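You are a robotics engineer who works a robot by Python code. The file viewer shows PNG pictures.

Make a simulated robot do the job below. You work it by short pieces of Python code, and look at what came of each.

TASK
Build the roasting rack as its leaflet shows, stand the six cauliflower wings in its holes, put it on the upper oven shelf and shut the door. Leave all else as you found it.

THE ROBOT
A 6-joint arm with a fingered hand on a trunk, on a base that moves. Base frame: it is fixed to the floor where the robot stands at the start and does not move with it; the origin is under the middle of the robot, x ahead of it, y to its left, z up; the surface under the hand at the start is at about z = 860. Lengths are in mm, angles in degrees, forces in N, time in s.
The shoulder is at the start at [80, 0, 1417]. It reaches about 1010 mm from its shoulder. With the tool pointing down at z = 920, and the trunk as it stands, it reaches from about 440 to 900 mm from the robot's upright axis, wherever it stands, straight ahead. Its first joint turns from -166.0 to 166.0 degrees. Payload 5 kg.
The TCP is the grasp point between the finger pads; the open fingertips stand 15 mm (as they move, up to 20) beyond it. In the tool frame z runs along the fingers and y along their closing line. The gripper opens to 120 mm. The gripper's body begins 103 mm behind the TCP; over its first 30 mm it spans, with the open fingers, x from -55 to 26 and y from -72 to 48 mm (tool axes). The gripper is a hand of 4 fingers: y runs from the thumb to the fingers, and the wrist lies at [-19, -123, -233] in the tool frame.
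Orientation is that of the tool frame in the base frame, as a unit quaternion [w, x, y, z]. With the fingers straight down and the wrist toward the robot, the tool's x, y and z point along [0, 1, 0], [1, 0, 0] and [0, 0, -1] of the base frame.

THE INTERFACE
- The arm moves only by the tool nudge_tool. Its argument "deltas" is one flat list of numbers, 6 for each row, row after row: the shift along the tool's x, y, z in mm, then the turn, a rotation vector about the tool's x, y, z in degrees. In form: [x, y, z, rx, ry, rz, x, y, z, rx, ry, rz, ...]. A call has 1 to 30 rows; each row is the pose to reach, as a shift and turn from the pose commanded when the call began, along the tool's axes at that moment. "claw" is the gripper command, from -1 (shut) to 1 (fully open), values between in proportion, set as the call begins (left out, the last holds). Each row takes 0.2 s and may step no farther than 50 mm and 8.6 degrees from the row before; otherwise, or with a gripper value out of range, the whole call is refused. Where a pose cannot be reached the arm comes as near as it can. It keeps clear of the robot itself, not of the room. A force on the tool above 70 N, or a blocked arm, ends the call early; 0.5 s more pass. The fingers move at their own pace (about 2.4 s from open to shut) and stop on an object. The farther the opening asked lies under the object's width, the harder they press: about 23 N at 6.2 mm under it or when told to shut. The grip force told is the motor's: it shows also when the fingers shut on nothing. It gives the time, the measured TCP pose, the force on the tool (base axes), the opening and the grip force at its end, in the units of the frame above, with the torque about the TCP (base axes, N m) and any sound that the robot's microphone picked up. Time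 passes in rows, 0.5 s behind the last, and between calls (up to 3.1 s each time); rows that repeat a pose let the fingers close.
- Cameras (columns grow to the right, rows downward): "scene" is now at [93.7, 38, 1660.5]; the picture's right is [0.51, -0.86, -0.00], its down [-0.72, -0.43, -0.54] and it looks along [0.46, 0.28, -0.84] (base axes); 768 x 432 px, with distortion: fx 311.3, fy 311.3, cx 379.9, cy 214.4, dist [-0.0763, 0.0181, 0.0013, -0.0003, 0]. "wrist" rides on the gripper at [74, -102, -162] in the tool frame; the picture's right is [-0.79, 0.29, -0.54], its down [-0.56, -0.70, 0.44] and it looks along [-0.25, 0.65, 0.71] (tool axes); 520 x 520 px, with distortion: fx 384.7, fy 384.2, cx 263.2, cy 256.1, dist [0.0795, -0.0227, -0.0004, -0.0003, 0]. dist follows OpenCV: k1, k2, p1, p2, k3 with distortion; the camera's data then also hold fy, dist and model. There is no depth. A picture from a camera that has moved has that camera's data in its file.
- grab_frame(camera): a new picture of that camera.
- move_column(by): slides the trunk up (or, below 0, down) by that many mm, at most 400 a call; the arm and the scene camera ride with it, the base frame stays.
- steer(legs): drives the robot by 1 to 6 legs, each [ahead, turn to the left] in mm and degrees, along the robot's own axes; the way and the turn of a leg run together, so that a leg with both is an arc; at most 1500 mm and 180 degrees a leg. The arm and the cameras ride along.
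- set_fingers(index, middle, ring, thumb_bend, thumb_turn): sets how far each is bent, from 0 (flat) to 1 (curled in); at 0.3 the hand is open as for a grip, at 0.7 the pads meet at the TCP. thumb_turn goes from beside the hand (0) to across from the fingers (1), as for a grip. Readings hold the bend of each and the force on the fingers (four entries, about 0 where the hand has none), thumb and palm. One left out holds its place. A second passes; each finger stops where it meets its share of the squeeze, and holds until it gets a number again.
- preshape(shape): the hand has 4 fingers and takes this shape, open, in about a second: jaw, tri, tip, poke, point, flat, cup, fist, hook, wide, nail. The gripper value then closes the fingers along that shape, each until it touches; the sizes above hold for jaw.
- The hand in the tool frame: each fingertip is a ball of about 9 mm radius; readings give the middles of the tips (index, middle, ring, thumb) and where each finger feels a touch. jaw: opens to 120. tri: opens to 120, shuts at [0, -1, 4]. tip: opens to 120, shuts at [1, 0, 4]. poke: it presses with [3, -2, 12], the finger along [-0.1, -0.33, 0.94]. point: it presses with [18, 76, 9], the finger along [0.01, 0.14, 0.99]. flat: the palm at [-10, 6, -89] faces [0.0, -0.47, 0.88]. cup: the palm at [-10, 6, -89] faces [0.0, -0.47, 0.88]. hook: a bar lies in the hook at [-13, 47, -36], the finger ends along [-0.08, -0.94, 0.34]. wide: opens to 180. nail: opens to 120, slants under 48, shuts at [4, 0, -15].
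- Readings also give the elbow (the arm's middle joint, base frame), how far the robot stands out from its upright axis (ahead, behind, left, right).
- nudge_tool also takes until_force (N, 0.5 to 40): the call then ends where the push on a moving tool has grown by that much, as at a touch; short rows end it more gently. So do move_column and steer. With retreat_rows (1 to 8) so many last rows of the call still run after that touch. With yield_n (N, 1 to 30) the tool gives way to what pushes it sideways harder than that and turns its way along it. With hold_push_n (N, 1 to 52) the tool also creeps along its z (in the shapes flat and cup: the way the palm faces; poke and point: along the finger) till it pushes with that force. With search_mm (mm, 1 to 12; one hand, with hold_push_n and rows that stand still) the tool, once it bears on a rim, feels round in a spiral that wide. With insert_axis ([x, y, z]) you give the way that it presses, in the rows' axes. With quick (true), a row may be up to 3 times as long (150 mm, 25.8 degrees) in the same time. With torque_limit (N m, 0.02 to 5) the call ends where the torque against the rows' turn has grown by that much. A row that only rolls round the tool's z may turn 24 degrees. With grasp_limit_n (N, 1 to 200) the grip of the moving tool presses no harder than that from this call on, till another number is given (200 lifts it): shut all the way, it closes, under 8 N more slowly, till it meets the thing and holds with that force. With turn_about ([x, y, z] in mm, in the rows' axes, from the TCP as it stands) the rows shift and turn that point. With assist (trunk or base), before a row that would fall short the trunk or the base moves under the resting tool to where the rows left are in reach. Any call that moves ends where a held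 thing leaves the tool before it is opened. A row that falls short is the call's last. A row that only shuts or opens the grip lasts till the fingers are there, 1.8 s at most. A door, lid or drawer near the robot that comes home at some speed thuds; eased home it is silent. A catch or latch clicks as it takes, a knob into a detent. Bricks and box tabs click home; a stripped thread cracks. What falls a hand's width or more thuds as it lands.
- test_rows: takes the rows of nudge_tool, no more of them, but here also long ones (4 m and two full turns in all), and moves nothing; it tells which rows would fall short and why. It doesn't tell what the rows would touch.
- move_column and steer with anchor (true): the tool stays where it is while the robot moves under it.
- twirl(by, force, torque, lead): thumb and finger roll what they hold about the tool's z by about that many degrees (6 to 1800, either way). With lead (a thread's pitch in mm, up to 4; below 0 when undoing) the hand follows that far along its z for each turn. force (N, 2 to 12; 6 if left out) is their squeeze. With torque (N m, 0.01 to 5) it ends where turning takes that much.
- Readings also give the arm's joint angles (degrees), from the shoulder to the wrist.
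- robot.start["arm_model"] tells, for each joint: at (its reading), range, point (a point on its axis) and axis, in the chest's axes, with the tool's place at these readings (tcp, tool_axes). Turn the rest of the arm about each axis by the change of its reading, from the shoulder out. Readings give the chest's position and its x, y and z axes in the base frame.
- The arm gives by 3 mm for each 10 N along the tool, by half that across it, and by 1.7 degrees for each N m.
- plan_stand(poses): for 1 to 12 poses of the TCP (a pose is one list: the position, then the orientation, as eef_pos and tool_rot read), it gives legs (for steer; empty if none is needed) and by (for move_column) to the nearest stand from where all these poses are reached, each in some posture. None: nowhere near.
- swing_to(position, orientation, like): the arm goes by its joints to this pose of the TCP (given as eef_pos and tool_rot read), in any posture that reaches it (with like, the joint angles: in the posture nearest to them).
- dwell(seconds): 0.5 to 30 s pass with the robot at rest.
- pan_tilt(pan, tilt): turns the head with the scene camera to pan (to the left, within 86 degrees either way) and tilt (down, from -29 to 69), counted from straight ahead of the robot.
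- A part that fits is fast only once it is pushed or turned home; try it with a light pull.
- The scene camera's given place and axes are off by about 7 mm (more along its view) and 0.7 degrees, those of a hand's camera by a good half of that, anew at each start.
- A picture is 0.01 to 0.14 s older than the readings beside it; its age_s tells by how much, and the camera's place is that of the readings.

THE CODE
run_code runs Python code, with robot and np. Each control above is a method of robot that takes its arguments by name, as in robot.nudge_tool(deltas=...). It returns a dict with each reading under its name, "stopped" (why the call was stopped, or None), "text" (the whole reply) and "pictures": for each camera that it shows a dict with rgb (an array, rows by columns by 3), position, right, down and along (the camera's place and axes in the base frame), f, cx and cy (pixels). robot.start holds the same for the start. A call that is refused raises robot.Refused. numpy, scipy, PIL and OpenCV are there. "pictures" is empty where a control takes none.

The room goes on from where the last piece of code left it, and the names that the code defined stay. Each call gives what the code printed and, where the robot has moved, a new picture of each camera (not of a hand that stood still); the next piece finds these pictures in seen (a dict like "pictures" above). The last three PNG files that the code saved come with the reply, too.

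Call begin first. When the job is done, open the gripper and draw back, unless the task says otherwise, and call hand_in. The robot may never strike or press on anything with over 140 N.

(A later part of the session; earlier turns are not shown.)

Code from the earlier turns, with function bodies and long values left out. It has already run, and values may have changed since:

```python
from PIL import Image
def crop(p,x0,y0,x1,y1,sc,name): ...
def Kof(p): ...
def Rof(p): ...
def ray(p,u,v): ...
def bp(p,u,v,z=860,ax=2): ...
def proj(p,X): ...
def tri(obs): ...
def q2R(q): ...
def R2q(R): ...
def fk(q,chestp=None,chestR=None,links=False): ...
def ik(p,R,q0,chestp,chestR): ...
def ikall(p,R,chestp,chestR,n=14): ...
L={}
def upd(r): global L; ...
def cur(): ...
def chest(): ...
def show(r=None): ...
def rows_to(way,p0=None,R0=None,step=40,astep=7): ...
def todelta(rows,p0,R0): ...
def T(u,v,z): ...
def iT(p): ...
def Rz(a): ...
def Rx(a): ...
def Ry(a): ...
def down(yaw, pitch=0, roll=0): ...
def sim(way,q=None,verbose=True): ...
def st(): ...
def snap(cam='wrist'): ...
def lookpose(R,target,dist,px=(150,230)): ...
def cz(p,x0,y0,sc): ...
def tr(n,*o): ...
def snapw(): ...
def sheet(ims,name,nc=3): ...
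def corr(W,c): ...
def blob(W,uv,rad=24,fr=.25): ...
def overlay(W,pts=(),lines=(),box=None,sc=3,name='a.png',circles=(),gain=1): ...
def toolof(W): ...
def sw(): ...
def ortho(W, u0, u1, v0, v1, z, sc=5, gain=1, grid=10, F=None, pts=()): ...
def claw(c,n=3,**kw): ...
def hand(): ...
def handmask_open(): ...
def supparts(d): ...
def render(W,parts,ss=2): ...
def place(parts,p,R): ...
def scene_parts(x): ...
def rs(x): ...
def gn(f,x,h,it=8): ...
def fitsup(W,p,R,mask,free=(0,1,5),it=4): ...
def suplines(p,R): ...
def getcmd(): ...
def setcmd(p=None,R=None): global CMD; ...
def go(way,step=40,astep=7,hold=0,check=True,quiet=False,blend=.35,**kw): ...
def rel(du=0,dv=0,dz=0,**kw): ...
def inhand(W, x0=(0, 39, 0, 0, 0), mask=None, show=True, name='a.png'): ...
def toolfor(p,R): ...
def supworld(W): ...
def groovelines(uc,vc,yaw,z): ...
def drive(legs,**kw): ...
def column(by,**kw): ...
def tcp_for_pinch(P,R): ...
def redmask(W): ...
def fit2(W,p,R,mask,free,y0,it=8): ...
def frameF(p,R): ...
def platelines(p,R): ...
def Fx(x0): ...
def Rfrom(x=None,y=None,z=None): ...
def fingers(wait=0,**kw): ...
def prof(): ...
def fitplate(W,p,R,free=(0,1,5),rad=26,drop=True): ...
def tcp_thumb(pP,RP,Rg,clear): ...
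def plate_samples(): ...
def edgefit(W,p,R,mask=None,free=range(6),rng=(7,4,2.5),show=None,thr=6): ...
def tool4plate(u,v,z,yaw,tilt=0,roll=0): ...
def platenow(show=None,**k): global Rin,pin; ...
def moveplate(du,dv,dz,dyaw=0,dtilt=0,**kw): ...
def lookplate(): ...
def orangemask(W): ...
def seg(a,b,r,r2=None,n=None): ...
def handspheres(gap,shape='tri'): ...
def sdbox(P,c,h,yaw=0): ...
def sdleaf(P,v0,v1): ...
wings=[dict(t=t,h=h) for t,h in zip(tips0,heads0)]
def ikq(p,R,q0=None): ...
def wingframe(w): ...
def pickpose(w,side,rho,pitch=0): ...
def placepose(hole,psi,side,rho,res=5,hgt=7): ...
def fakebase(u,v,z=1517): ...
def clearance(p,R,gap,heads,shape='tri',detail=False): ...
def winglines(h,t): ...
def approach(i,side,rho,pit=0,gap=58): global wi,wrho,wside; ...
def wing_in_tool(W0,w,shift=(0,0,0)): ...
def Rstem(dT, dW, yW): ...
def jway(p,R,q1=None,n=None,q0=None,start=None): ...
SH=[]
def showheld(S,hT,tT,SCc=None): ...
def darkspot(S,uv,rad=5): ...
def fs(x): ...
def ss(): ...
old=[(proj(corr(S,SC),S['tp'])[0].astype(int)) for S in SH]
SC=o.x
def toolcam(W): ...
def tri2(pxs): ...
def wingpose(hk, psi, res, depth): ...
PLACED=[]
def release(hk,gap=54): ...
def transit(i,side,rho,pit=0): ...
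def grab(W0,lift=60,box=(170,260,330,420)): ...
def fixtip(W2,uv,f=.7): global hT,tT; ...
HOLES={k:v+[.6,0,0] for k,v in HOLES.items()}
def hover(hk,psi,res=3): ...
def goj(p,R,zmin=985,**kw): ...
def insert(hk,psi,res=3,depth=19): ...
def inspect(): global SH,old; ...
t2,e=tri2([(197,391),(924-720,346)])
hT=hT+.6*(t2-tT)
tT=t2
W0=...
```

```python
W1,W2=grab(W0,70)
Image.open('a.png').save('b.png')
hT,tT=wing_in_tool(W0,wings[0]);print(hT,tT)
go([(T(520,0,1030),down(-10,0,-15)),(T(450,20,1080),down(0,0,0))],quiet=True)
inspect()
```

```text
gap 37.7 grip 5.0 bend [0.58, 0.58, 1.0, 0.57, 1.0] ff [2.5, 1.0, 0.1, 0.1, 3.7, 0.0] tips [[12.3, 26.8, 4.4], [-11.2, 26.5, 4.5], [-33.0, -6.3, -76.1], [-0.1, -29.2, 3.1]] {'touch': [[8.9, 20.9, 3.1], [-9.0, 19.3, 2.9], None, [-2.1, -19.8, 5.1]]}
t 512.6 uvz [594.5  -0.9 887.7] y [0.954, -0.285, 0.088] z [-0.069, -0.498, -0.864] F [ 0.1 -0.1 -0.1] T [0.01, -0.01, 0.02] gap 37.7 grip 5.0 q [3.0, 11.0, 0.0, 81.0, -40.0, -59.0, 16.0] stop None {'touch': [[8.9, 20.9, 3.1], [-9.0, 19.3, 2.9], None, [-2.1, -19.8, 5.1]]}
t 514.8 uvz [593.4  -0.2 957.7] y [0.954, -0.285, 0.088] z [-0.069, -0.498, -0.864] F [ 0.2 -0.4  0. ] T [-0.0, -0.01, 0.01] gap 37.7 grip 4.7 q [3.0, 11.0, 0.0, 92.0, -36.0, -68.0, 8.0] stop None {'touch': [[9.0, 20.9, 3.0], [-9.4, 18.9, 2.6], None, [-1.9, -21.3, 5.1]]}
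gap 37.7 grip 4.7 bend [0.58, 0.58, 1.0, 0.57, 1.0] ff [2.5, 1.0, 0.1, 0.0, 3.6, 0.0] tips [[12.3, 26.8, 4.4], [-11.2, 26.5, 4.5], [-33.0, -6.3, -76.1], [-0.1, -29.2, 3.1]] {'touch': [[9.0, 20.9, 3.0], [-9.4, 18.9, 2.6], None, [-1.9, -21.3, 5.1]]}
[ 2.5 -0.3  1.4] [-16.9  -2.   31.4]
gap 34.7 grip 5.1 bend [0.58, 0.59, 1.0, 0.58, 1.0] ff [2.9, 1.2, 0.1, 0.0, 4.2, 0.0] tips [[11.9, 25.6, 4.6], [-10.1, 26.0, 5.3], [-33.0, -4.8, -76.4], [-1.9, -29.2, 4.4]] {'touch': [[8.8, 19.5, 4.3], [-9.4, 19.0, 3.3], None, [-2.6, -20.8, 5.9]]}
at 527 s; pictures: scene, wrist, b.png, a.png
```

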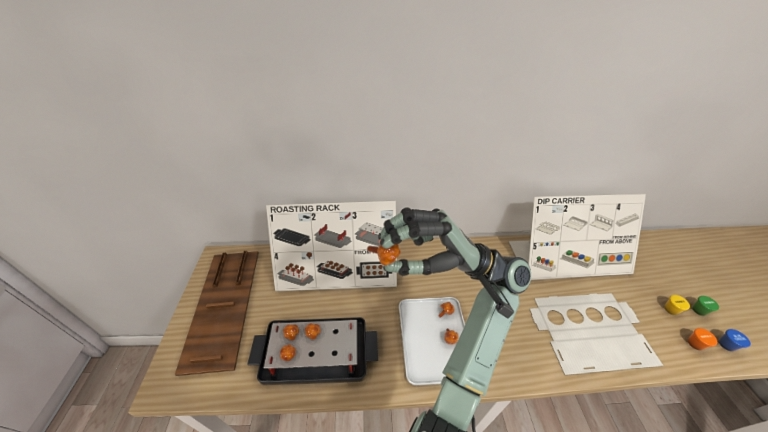

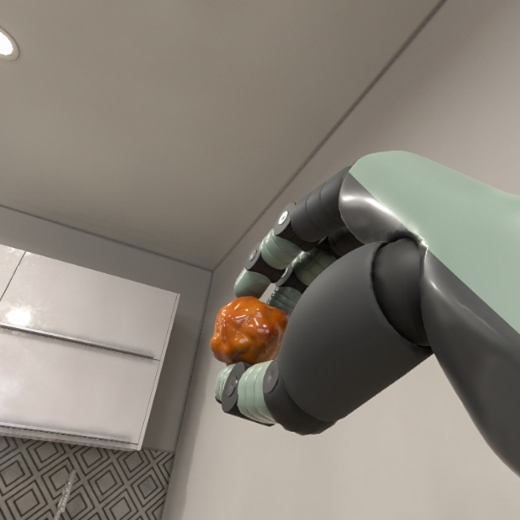

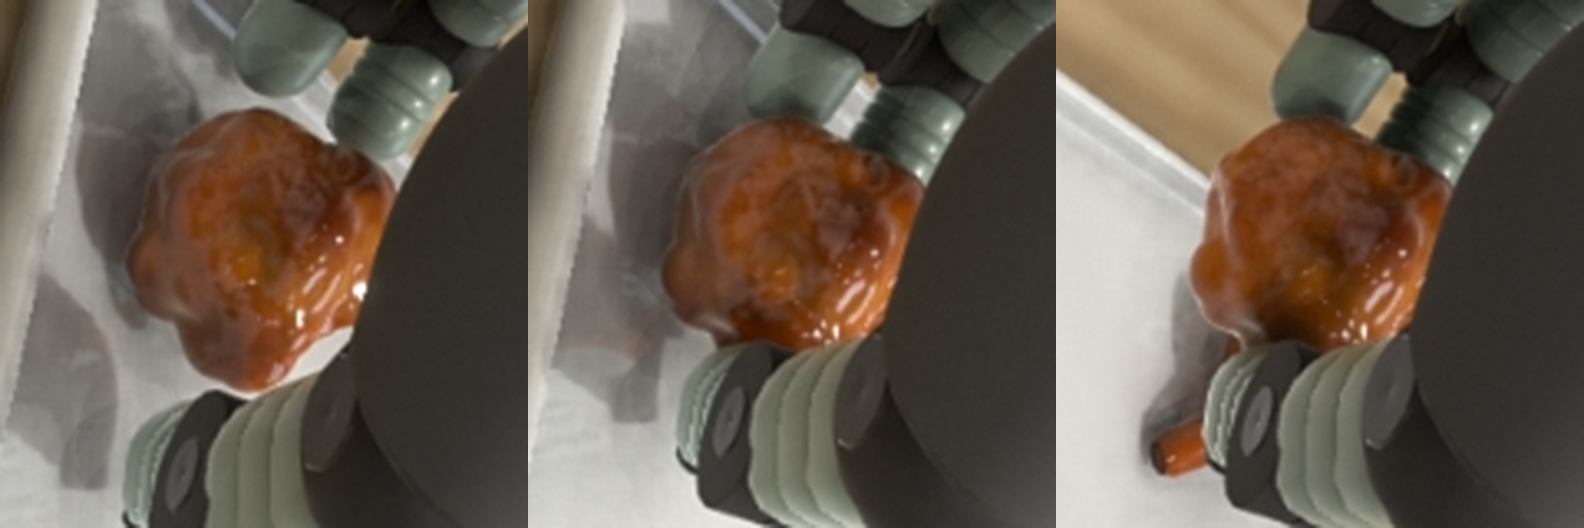

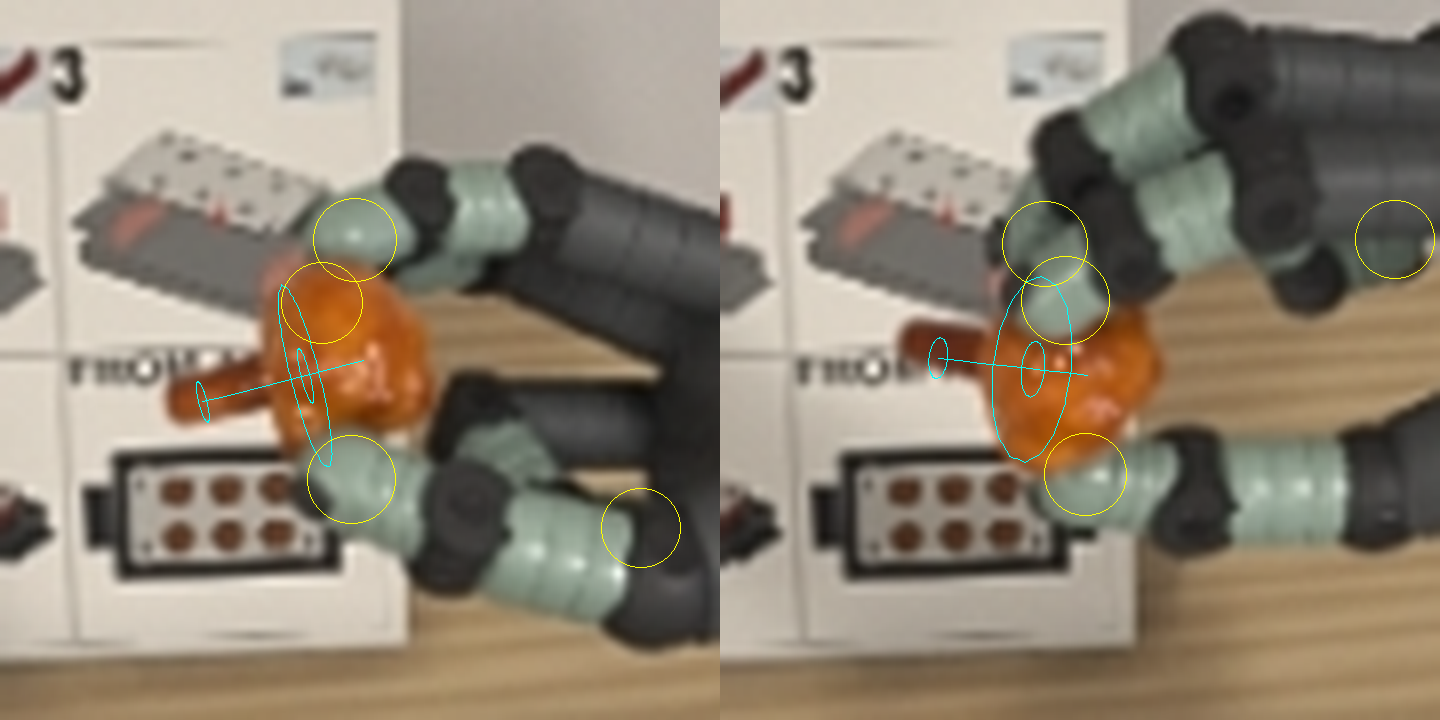

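```python
t2,e=tri2([(187,401),(921-720,343)]);print(t2,e,tT);hT=hT+.5*(t2-tT);tT=t2
upd(robot.pan_tilt(pan=5,tilt=57))
W=hover((1,2),5)
if insert((1,2),5)>9: release((1,2))
cp,cR=chest()
for i,rho,pit in[(3,27,4),(1,25,0),(1,25,5)]:
    p,R=pickpose(wings[i],1,rho,pit);print(i,[None if q is None else q.round().tolist() for q in (ikq(p,R),ikq(p+[0,0,70],R),ikq(p+[0,0,120],R))],clearance(p,R,56,[wings[j]['h'] for j in(1,3) if j!=i],detail=True))
```

```text
[-20.3   0.5  34.2] [0.1, 0.1] [-16.9  -2.   31.4]
{'plate': 6.7, 'tabs': 23.6}
t 533.5 uvz [527.6 241.  967.8] y [0.996, 0.088, 0.011] z [-0.035, 0.512, -0.858] F [-0.7 -0.7 -0.2] T [0.02, -0.0, -0.01] gap 34.0 grip 5.1 q [10.0, 2.0, 0.0, 104.0, 34.0, -73.0, -4.0] stop None {'touch': [[9.2, 20.4, 3.9], [-8.3, 18.2, 4.1], None, [-1.7, -20.1, 4.8]]}
gap 34.0 grip 5.1 bend [0.58, 0.59, 1.0, 0.58, 1.0] ff [2.4, 2.0, 0.0, 0.0, 3.9, 0.0] tips [[12.0, 26.5, 5.3], [-10.1, 26.0, 5.3], [-33.0, -4.8, -76.4], [0.1, -28.1, 4.0]] {'touch': [[9.2, 20.4, 3.9], [-8.3, 18.2, 4.1], None, [-1.7, -20.1, 4.8]]}
gap 34.9 grip 6.1 bend [0.58, 0.59, 1.0, 0.58, 1.0] ff [2.6, 2.6, 0.0, 0.0, 4.5, 0.1] tips [[10.7, 25.7, 5.0], [-11.8, 26.3, 3.7], [-33.0, -4.8, -76.4], [0.5, -29.3, 4.3]] {'touch': [[6.8, 20.7, 3.6], [-12.1, 20.0, 7.8], None, [-2.3, -21.4, 5.1]]}
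tip depth 17.1 stopped in row 12: the force on the tool changed by as much as was asked; the commanded pose now lies on the row's line, as far along as the tool got
gap 52.4 grip 0.1 bend [0.52, 0.52, 0.96, 0.53, 1.0] ff [0.0, 0.1, 0.0, 0.0, 0.0, 0.0] tips [[12.0, 36.7, 5.6], [-10.9, 35.7, 5.5], [-33.1, -8.6, -66.2], [-0.3, -36.1, 3.6]] {}
3 [[21.0, -3.0, 0.0, 95.0, -33.0, -56.0, 85.0], [21.0, -2.0, 0.0, 107.0, -30.0, -66.0, 78.0], [21.0, -1.0, 0.0, 113.0, -28.0, -73.0, 74.0]] {'table': 5.4, 'rim': 2.3}
1 [None, None, None] {'table': 3.8, 'rim': -2.7}
1 [None, None, None] {'table': 4.9, 'rim': -0.2}
at 540 s; pictures: scene, wrist, a.png, b.png
```

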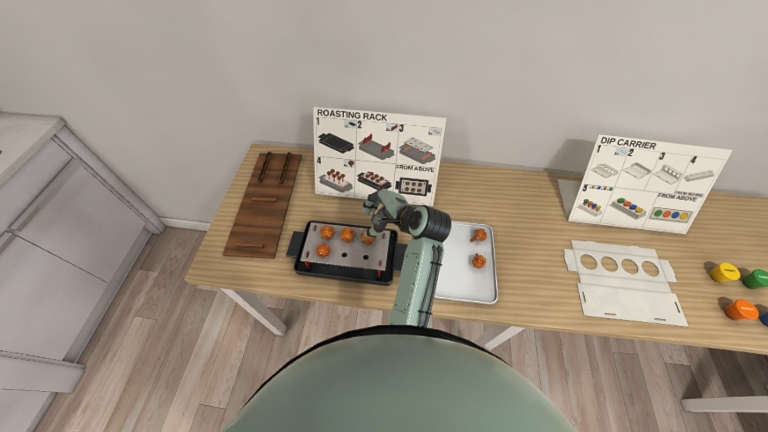

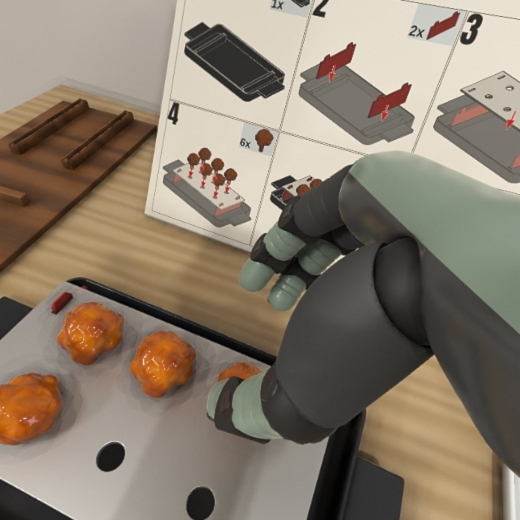

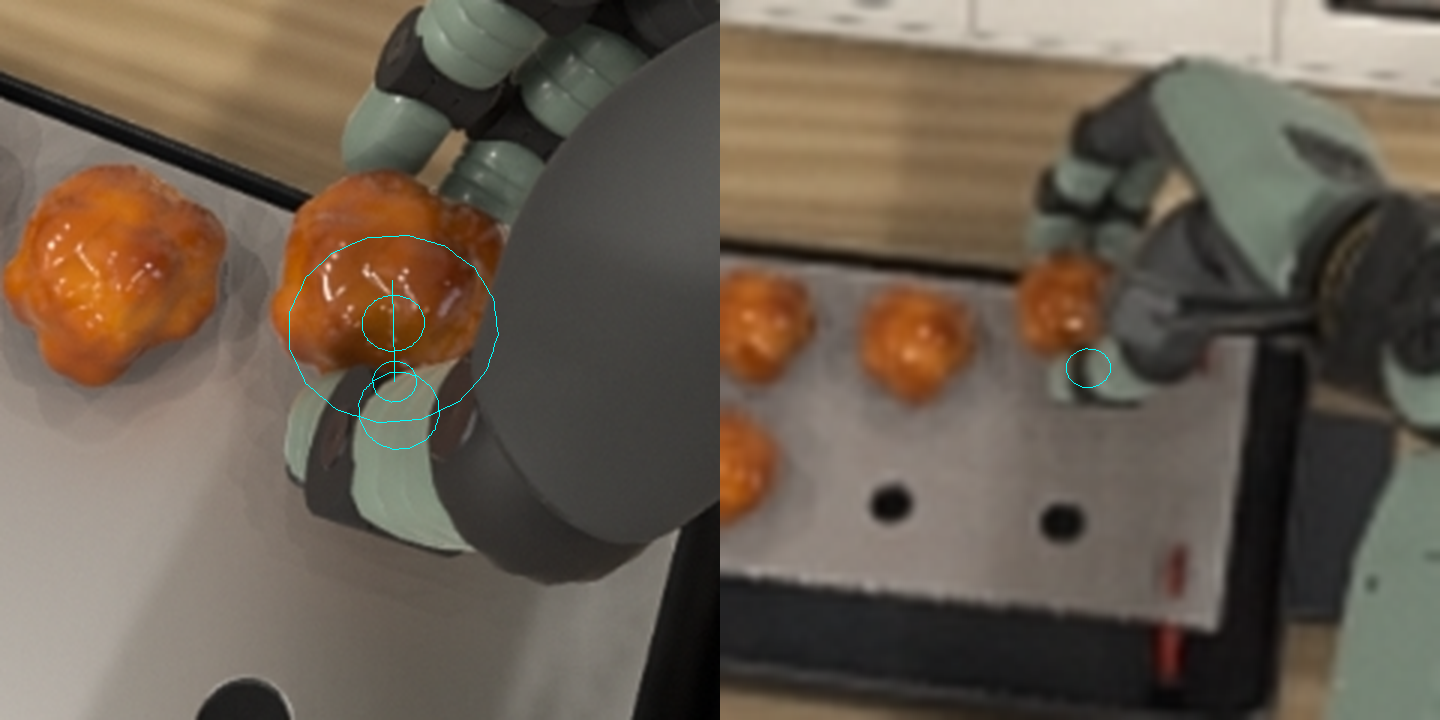

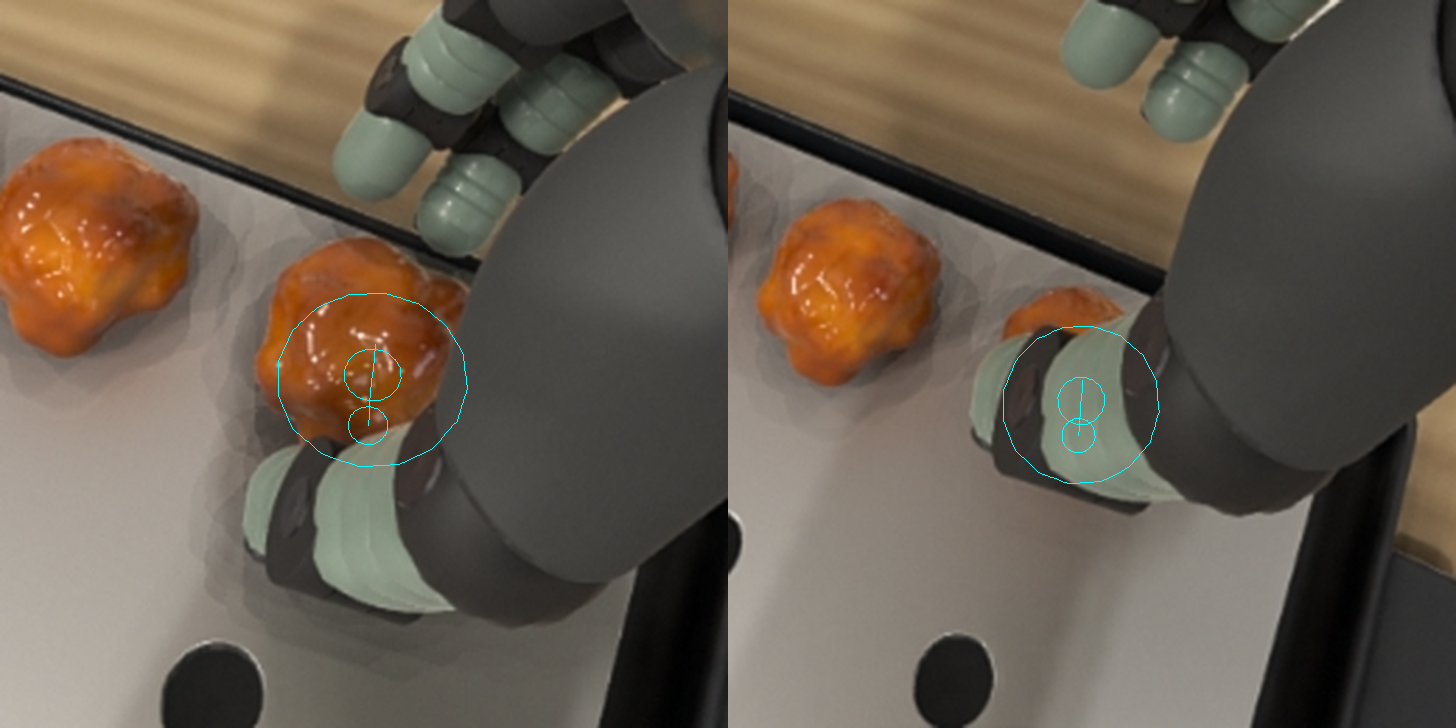

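```python
transit(3,1,28,4)
W0=approach(3,1,28,4,gap=56)
```

```text
t 547.2 uvz [500.3 -99.3 884.9] y [0.056, -0.996, 0.071] z [0.469, -0.036, -0.883] F [-0.3  0.2  0.5] T [-0.0, -0.02, 0.02] gap 54.8 grip 0.1 q [21.0, -3.0, 0.0, 95.0, -33.0, -55.0, 85.0] stop None 
gap 54.8 grip 0.1 bend [0.51, 0.51, 0.95, 0.52, 1.0] ff [0.1, 0.0, 0.0, 0.0, 0.0, 0.1] tips [[12.0, 36.7, 5.6], [-10.9, 37.2, 5.4], [-31.5, -7.1, -65.7], [0.2, -38.1, 3.5]] {}
at 547 s; pictures: scene, wrist, a.png
```

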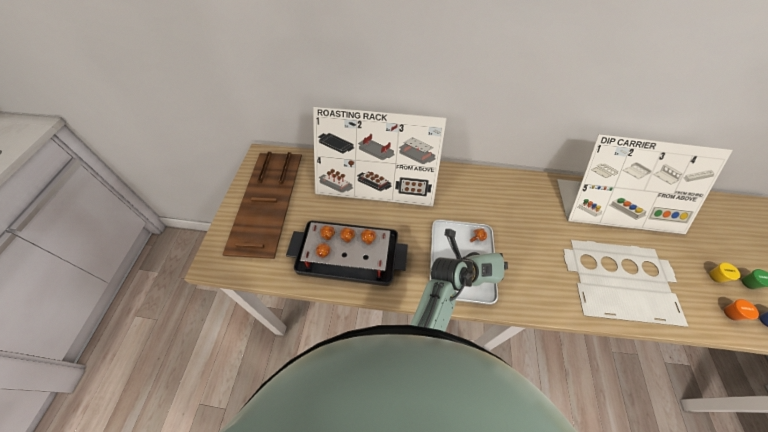

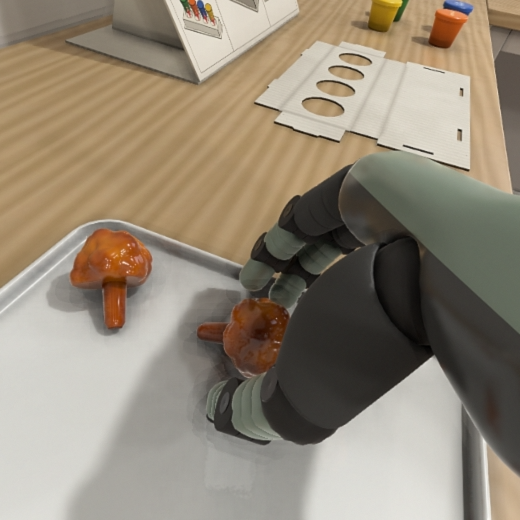

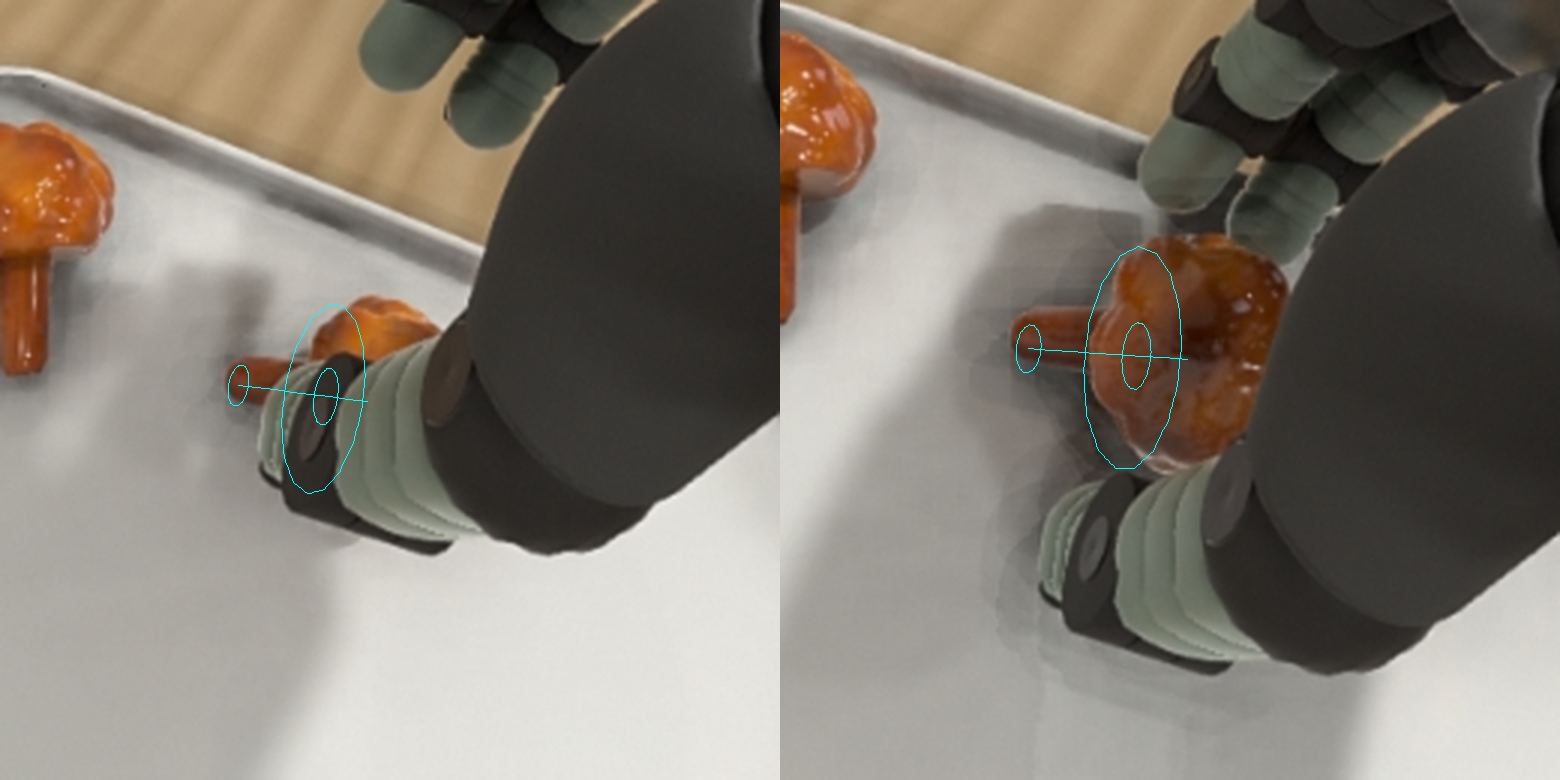

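```python
rel(-2,0,0,quiet=True);W0=sw()
W1,W2=grab(W0,70)
```

```text
gap 37.1 grip 4.6 bend [0.57, 0.59, 1.0, 0.57, 1.0] ff [3.2, 1.3, 0.0, 0.0, 4.2, 0.0] tips [[10.8, 28.1, 4.7], [-11.4, 25.9, 3.9], [-32.8, -4.9, -77.1], [0.2, -29.0, 3.0]] {'touch': [[8.2, 21.2, 4.8], [-6.7, 18.9, 3.1], None, [-0.4, -20.9, 1.9]]}
t 549.9 uvz [498.1 -99.  885.6] y [0.056, -0.996, 0.071] z [0.469, -0.036, -0.883] F [ 0.   0.1 -0.1] T [0.0, 0.01, 0.02] gap 37.1 grip 4.6 q [21.0, -3.0, 0.0, 96.0, -33.0, -55.0, 85.0] stop None {'touch': [[8.2, 21.2, 4.8], [-6.7, 18.9, 3.1], None, [-0.4, -20.9, 1.9]]}
t 552.1 uvz [497.2 -98.3 954.7] y [0.056, -0.996, 0.071] z [0.469, -0.036, -0.883] F [-0.6 -0.3 -0.5] T [0.0, 0.01, 0.0] gap 37.1 grip 5.7 q [21.0, -3.0, 0.0, 107.0, -30.0, -65.0, 78.0] stop None {'touch': [[8.6, 20.5, 5.3], [-7.3, 19.6, 3.0], None, [-0.2, -21.5, 2.6]]}
gap 37.1 grip 5.7 bend [0.57, 0.59, 1.0, 0.57, 1.0] ff [3.2, 1.1, 0.0, 0.1, 4.2, 0.0] tips [[10.8, 28.1, 4.7], [-11.4, 25.9, 3.9], [-32.8, -4.9, -77.1], [0.2, -29.0, 3.0]] {'touch': [[8.6, 20.5, 5.3], [-7.3, 19.6, 3.0], None, [-0.2, -21.5, 2.6]]}
at 552 s; pictures: scene, wrist, a.png
```

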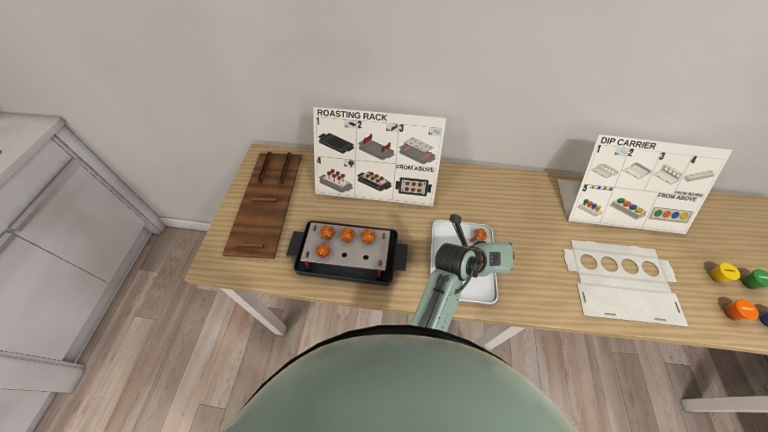

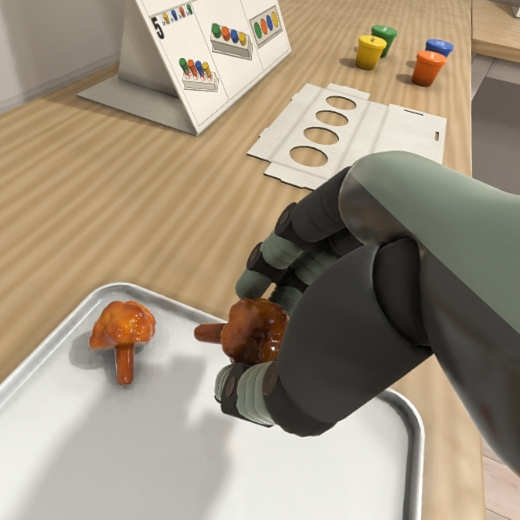

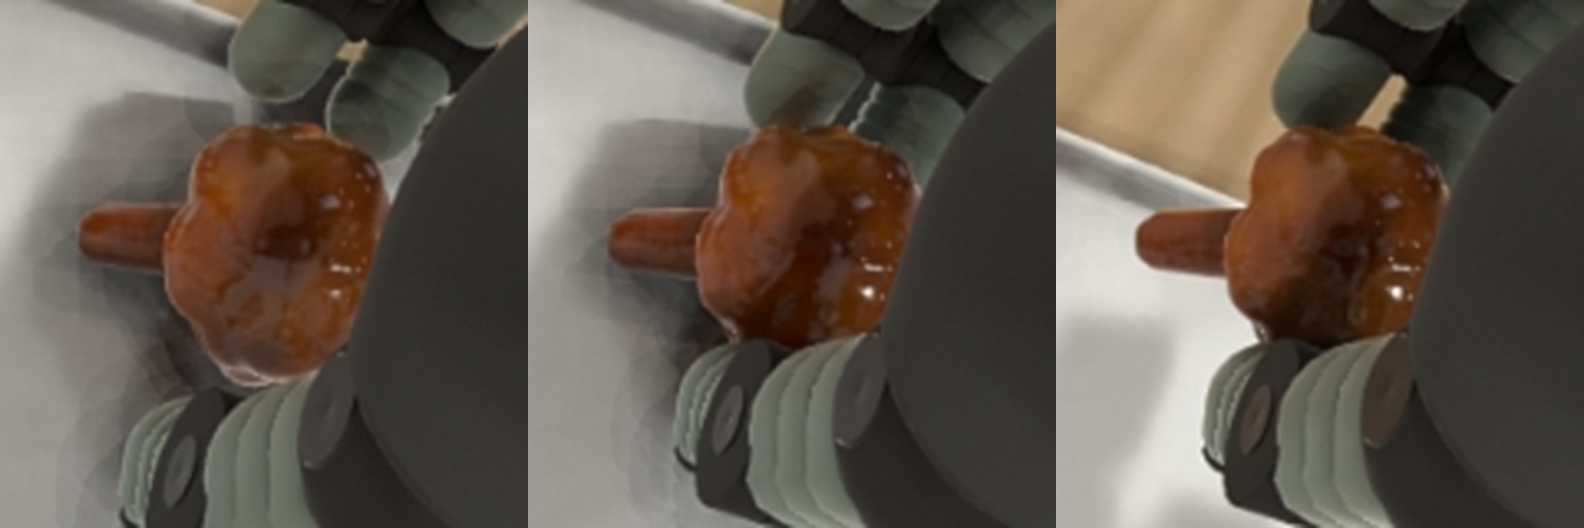

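```python
hT,tT=wing_in_tool(W0,wings[3]);fixtip(W2,(199.3,332));print(hT,tT)
def bestpsi(hk,rng=range(10,70,5),res=3):
    out=[]
    for psi in rng:
        p,R=wingpose(hk,psi,res,14);q=ikq(p+[0,0,70],R);d=clearance(p,R,52,PLACED,detail=True)
        if q is not None: out.append((min([v for k,v in d.items() if k!='plate']+[25]),psi))
    print(out);return max(out)[1]
psi=bestpsi((0,1))
rel(0,0,60,quiet=True)
W=hover((0,1),psi)
```

```text
tip shift [-0.3  1.1 -0.7]
[-0.6  0.2  3.5] [19.9 -0.5 29.4]
[(0.9, 10), (0.7, 15), (0.9, 20), (1.6, 25), (2.9, 30), (4.1, 35), (1.5, 40), (-0.7, 45), (-2.9, 50), (-4.7, 55), (-5.9, 60), (-6.2, 65)]
{'plate': 2.1, 'w0': 20.3, 'w1': 4.1, 'w2': 5.0}
t 558.6 uvz [464.5 306.2 963.8] y [0.819, 0.573, 0.023] z [0.346, -0.461, -0.817] F [ 0.1 -0.2  0.9] T [0.04, 0.0, -0.02] gap 35.7 grip 7.2 q [-33.0, -8.0, 0.0, 116.0, -29.0, -66.0, -11.0] stop None {'touch': [[7.8, 21.4, 4.7], [-7.6, 18.3, 2.9], None, [-0.4, -20.8, 3.2]]}
gap 35.7 grip 7.2 bend [0.58, 0.59, 1.0, 0.58, 1.0] ff [4.0, 1.5, 0.1, 0.1, 5.4, 0.1] tips [[12.0, 26.9, 4.7], [-11.6, 26.2, 4.7], [-33.0, -4.5, -77.8], [0.0, -28.8, 3.8]] {'touch': [[7.8, 21.4, 4.7], [-7.6, 18.3, 2.9], None, [-0.4, -20.8, 3.2]]}
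at 559 s; pictures: scene, wrist, a.png
```

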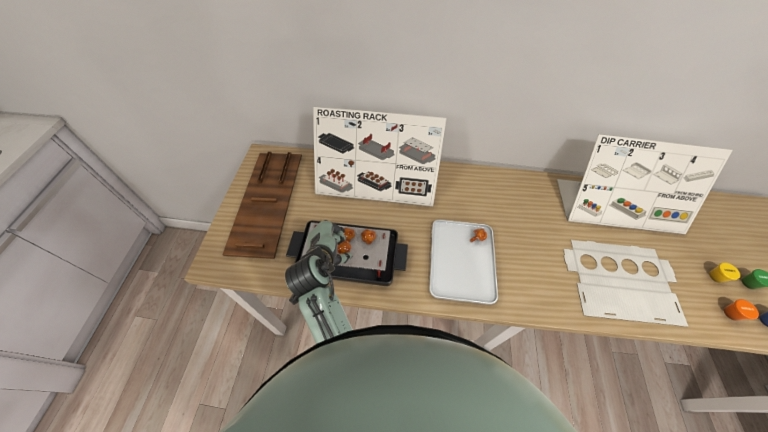

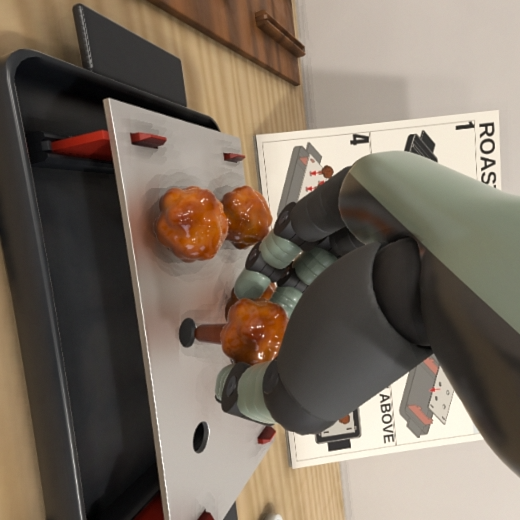

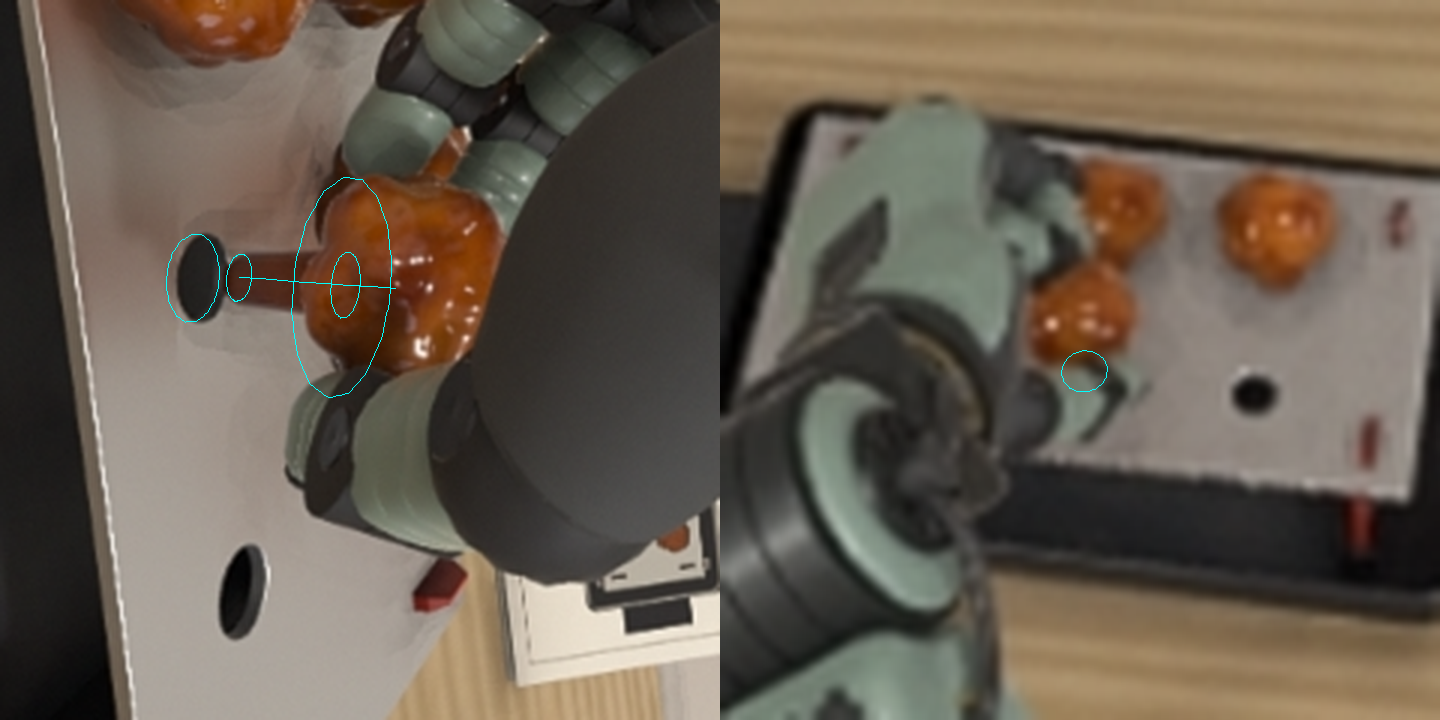

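```python
if insert((0,1),psi)>9:
    release((0,1),50)
    go([(T(470,200,1040),down(20,0,-10))],quiet=True)
    drive([[90,-10]]);column(-30)
    for rho,pit in[(25,5),(25,8)]:
        p,R=pickpose(wings[1],1,rho,pit);print([None if q is None else q.round().tolist() for q in (ikq(p,R),ikq(p+[0,0,70],R),ikq(p+[0,0,120],R))],clearance(p,R,54,[],detail=True))
```

```text
gap 36.9 grip 6.3 bend [0.58, 0.59, 1.0, 0.58, 1.0] ff [5.1, 1.6, 0.1, 0.1, 5.4, 0.1] tips [[12.2, 27.2, 3.8], [-11.5, 26.3, 4.2], [-33.0, -4.2, -76.6], [0.0, -29.3, 3.2]] {'touch': [[10.1, 21.7, 5.4], [-6.5, 19.4, 2.9], None, [-0.3, -21.0, 1.8]]}
tip depth 13.2 stopped in row 12: the force on the tool changed by as much as was asked; the commanded pose now lies on the row's line, as far along as the tool got
gap 49.8 grip 0.0 bend [0.54, 0.54, 0.95, 0.54, 1.0] ff [0.0, 0.0, 0.0, 0.0, 0.0, 0.0] tips [[11.7, 33.7, 4.8], [-11.3, 33.7, 3.5], [-33.6, -7.8, -65.8], [0.7, -34.7, 4.3]] {}
base uv [ 40.9 144.3] head -8.7 None
chest z 1477.2 None
[[35.0, 38.0, 0.0, 40.0, 45.0, -95.0, -76.0], [35.0, 35.0, 0.0, 58.0, 47.0, -105.0, -65.0], [35.0, 35.0, 0.0, 66.0, 49.0, -111.0, -59.0]] {'table': 5.0, 'rim': 0.2}
[[36.0, 38.0, 0.0, 38.0, 48.0, -95.0, -78.0], [36.0, 35.0, 0.0, 57.0, 50.0, -105.0, -67.0], [36.0, 35.0, 0.0, 65.0, 52.0, -110.0, -60.0]] {'table': 3.2, 'rim': 1.8}
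at 569 s; pictures: scene, wrist, b.png
```

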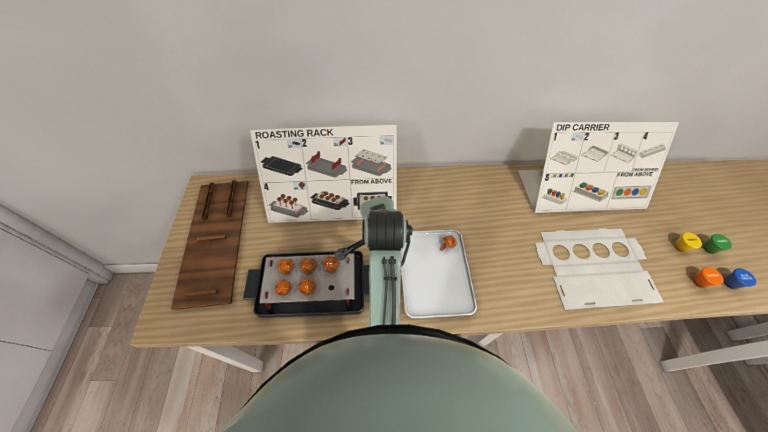

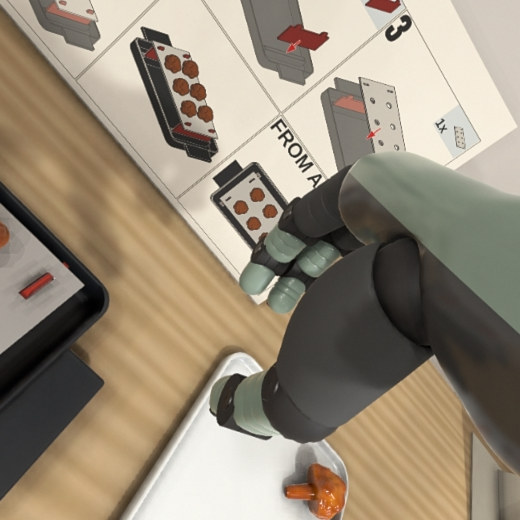

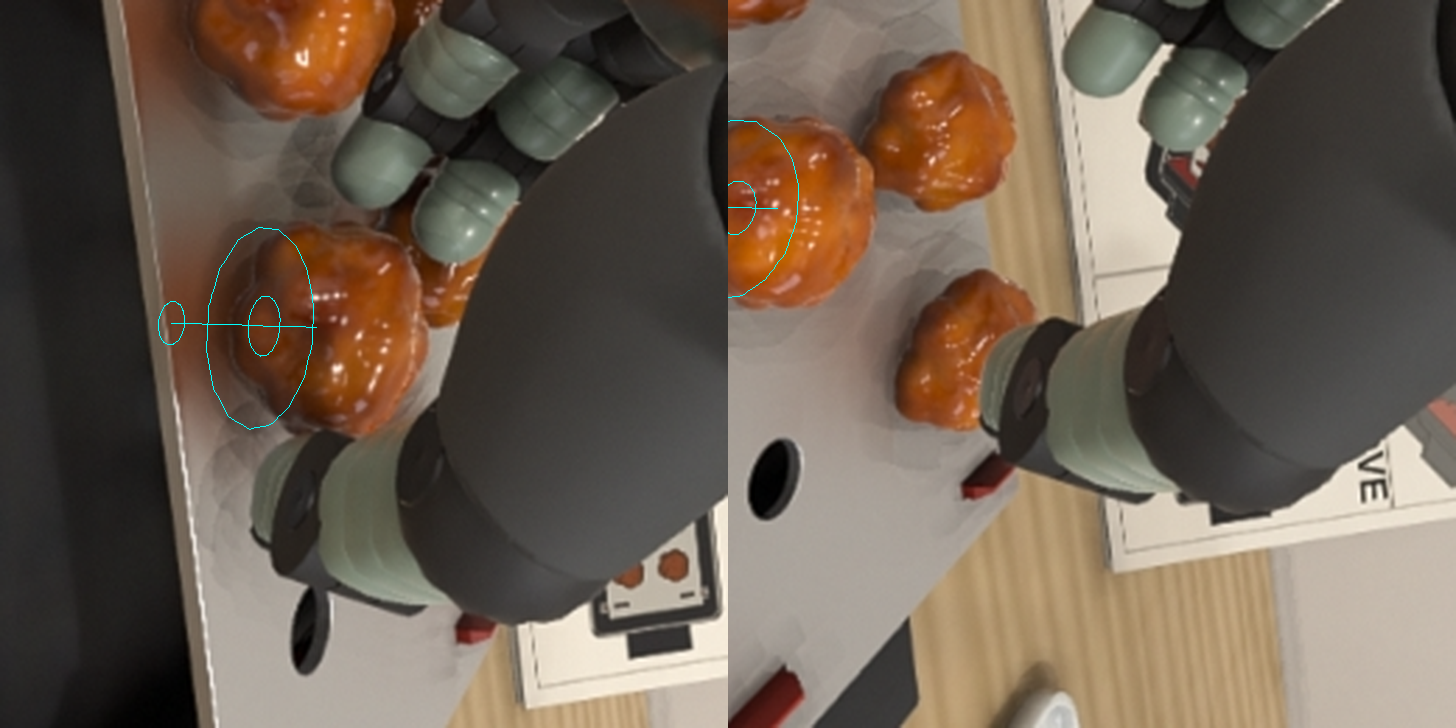

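```python
st()
print(wings[1], PLACED, HOLES)
```

```text
t 568.8 uvz [ 559.4  104.7 1011.8] y [0.986, 0.168, -0.001] z [0.029, -0.177, -0.984] F [ 0.1 -0.4 -0.1] T [0.02, 0.01, -0.03] gap 50.0 grip 0.0 q [-4.0, -2.0, 0.0, 129.0, 1.0, -90.0, -18.0] stop None 
{'t': array([579.2, -83.3, 868.9]), 'h': array([ 599.7, -110.6,  881.8])} [array([530.4, 369.3, 926.4]), array([467.1, 370.7, 926.4]), array([529.6, 305.3, 926.4]), array([528.1, 241.3, 926.4]), array([465.6, 306.7, 926.4])] {(0, 0): array([467.1, 370.7, 918.4]), (0, 1): array([465.6, 306.7, 918.4]), (0, 2): array([464.2, 242.7, 918.4]), (1, 0): array([531. , 369.3, 918.4]), (1, 1): array([529.6, 305.3, 918.4]), (1, 2): array([528.1, 241.3, 918.4])}
at 569 s; pictures: none, as the robot has not moved
```

```python
transit(1,1,25,7); st(); W0=approach(1,1,25,7,gap=54)
```

```text
t 570.8 uvz [ 600.9 -111.5 1004. ] y [0.795, 0.594, 0.119] z [-0.17, 0.408, -0.897] F [-0.4 -0.6 -0.7] T [0.04, 0.02, 0.01] gap 50.0 grip 0.1 q [36.0, 35.0, 0.0, 65.0, 51.0, -110.0, -60.0] stop None 
t 574.9 uvz [ 598.6 -110.6  884.5] y [0.791, 0.601, 0.118] z [-0.172, 0.403, -0.899] F [-0.1 -0.8  0.1] T [-0.01, 0.01, 0.02] gap 53.3 grip 0.1 q [35.0, 38.0, 0.0, 39.0, 47.0, -95.0, -77.0] stop None 
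gap 53.3 grip 0.1 bend [0.52, 0.53, 0.95, 0.53, 1.0] ff [0.0, 0.1, 0.0, 0.0, 0.2, 0.0] tips [[11.0, 34.6, 5.3], [-10.9, 35.2, 3.7], [-33.6, -7.8, -65.8], [-0.1, -37.2, 4.1]] {}
at 575 s; pictures: scene, wrist, a.png
```

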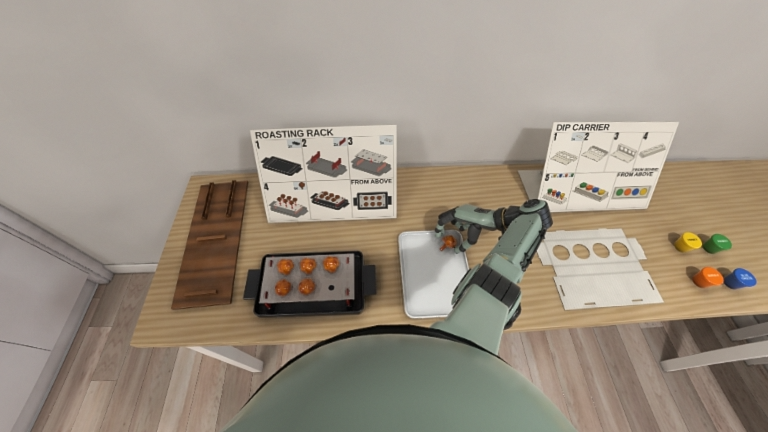

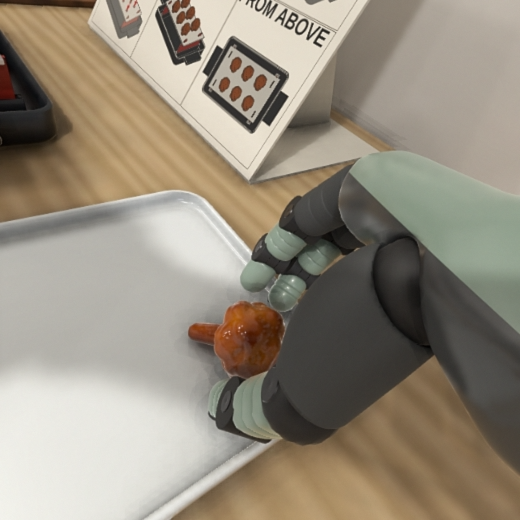

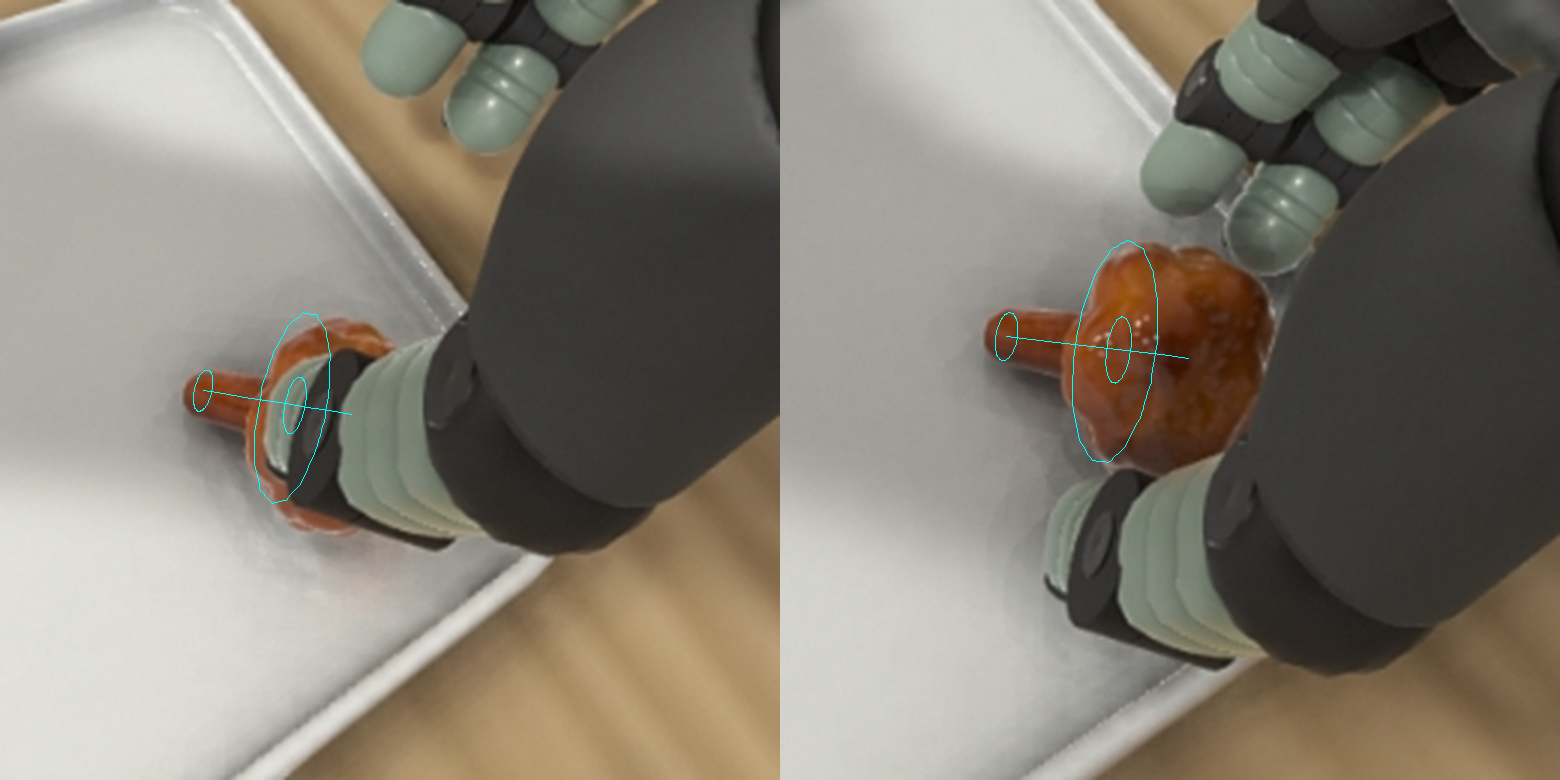

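```python
p,R=getcmd(); go([(p+R@np.array([-1.5,0,0]),R)],quiet=True)
W0=sw(); W1,W2=grab(W0,70)
hT,tT=wing_in_tool(W0,wings[1]); print(hT,tT, proj(toolcam(W2),tT))
```

```text
gap 36.7 grip 5.0 bend [0.56, 0.6, 1.0, 0.57, 1.0] ff [3.5, 1.0, 0.0, 0.1, 3.9, 0.1] tips [[11.1, 29.0, 4.7], [-12.5, 23.6, 3.6], [-33.1, -7.3, -75.5], [-0.4, -29.5, 3.0]] {'touch': [[9.7, 22.2, 6.7], [-7.3, 18.1, 3.2], None, [0.3, -20.6, 2.7]]}
t 577.3 uvz [ 599.6 -110.7  883.4] y [0.791, 0.6, 0.121] z [-0.169, 0.403, -0.899] F [-0.2  0.   1. ] T [0.0, 0.01, 0.0] gap 36.7 grip 5.0 q [35.0, 39.0, 0.0, 38.0, 47.0, -95.0, -78.0] stop None {'touch': [[9.7, 22.2, 6.7], [-7.3, 18.1, 3.2], None, [0.3, -20.6, 2.7]]}
t 579.5 uvz [ 600.4 -111.3  954. ] y [0.791, 0.601, 0.119] z [-0.17, 0.402, -0.9] F [-0.2  0.2 -0.7] T [-0.01, -0.01, -0.03] gap 36.7 grip 5.0 q [35.0, 35.0, 0.0, 57.0, 49.0, -105.0, -67.0] stop None {'touch': [[8.8, 22.1, 6.7], [-6.5, 17.7, 2.6], None, [-0.1, -20.9, 2.6]]}
gap 36.7 grip 5.0 bend [0.57, 0.6, 1.0, 0.57, 1.0] ff [3.1, 0.8, 0.0, 0.0, 4.0, 0.0] tips [[11.1, 29.0, 4.7], [-12.5, 23.6, 3.6], [-33.0, -6.3, -75.5], [-0.4, -29.5, 3.0]] {'touch': [[8.8, 22.1, 6.7], [-6.5, 17.7, 2.6], None, [-0.1, -20.9, 2.6]]}
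[-1.8 -0.5  1.5] [23.6 -1.8 27.6] [[194.3 329.6]]
at 580 s; pictures: scene, wrist, a.png
```

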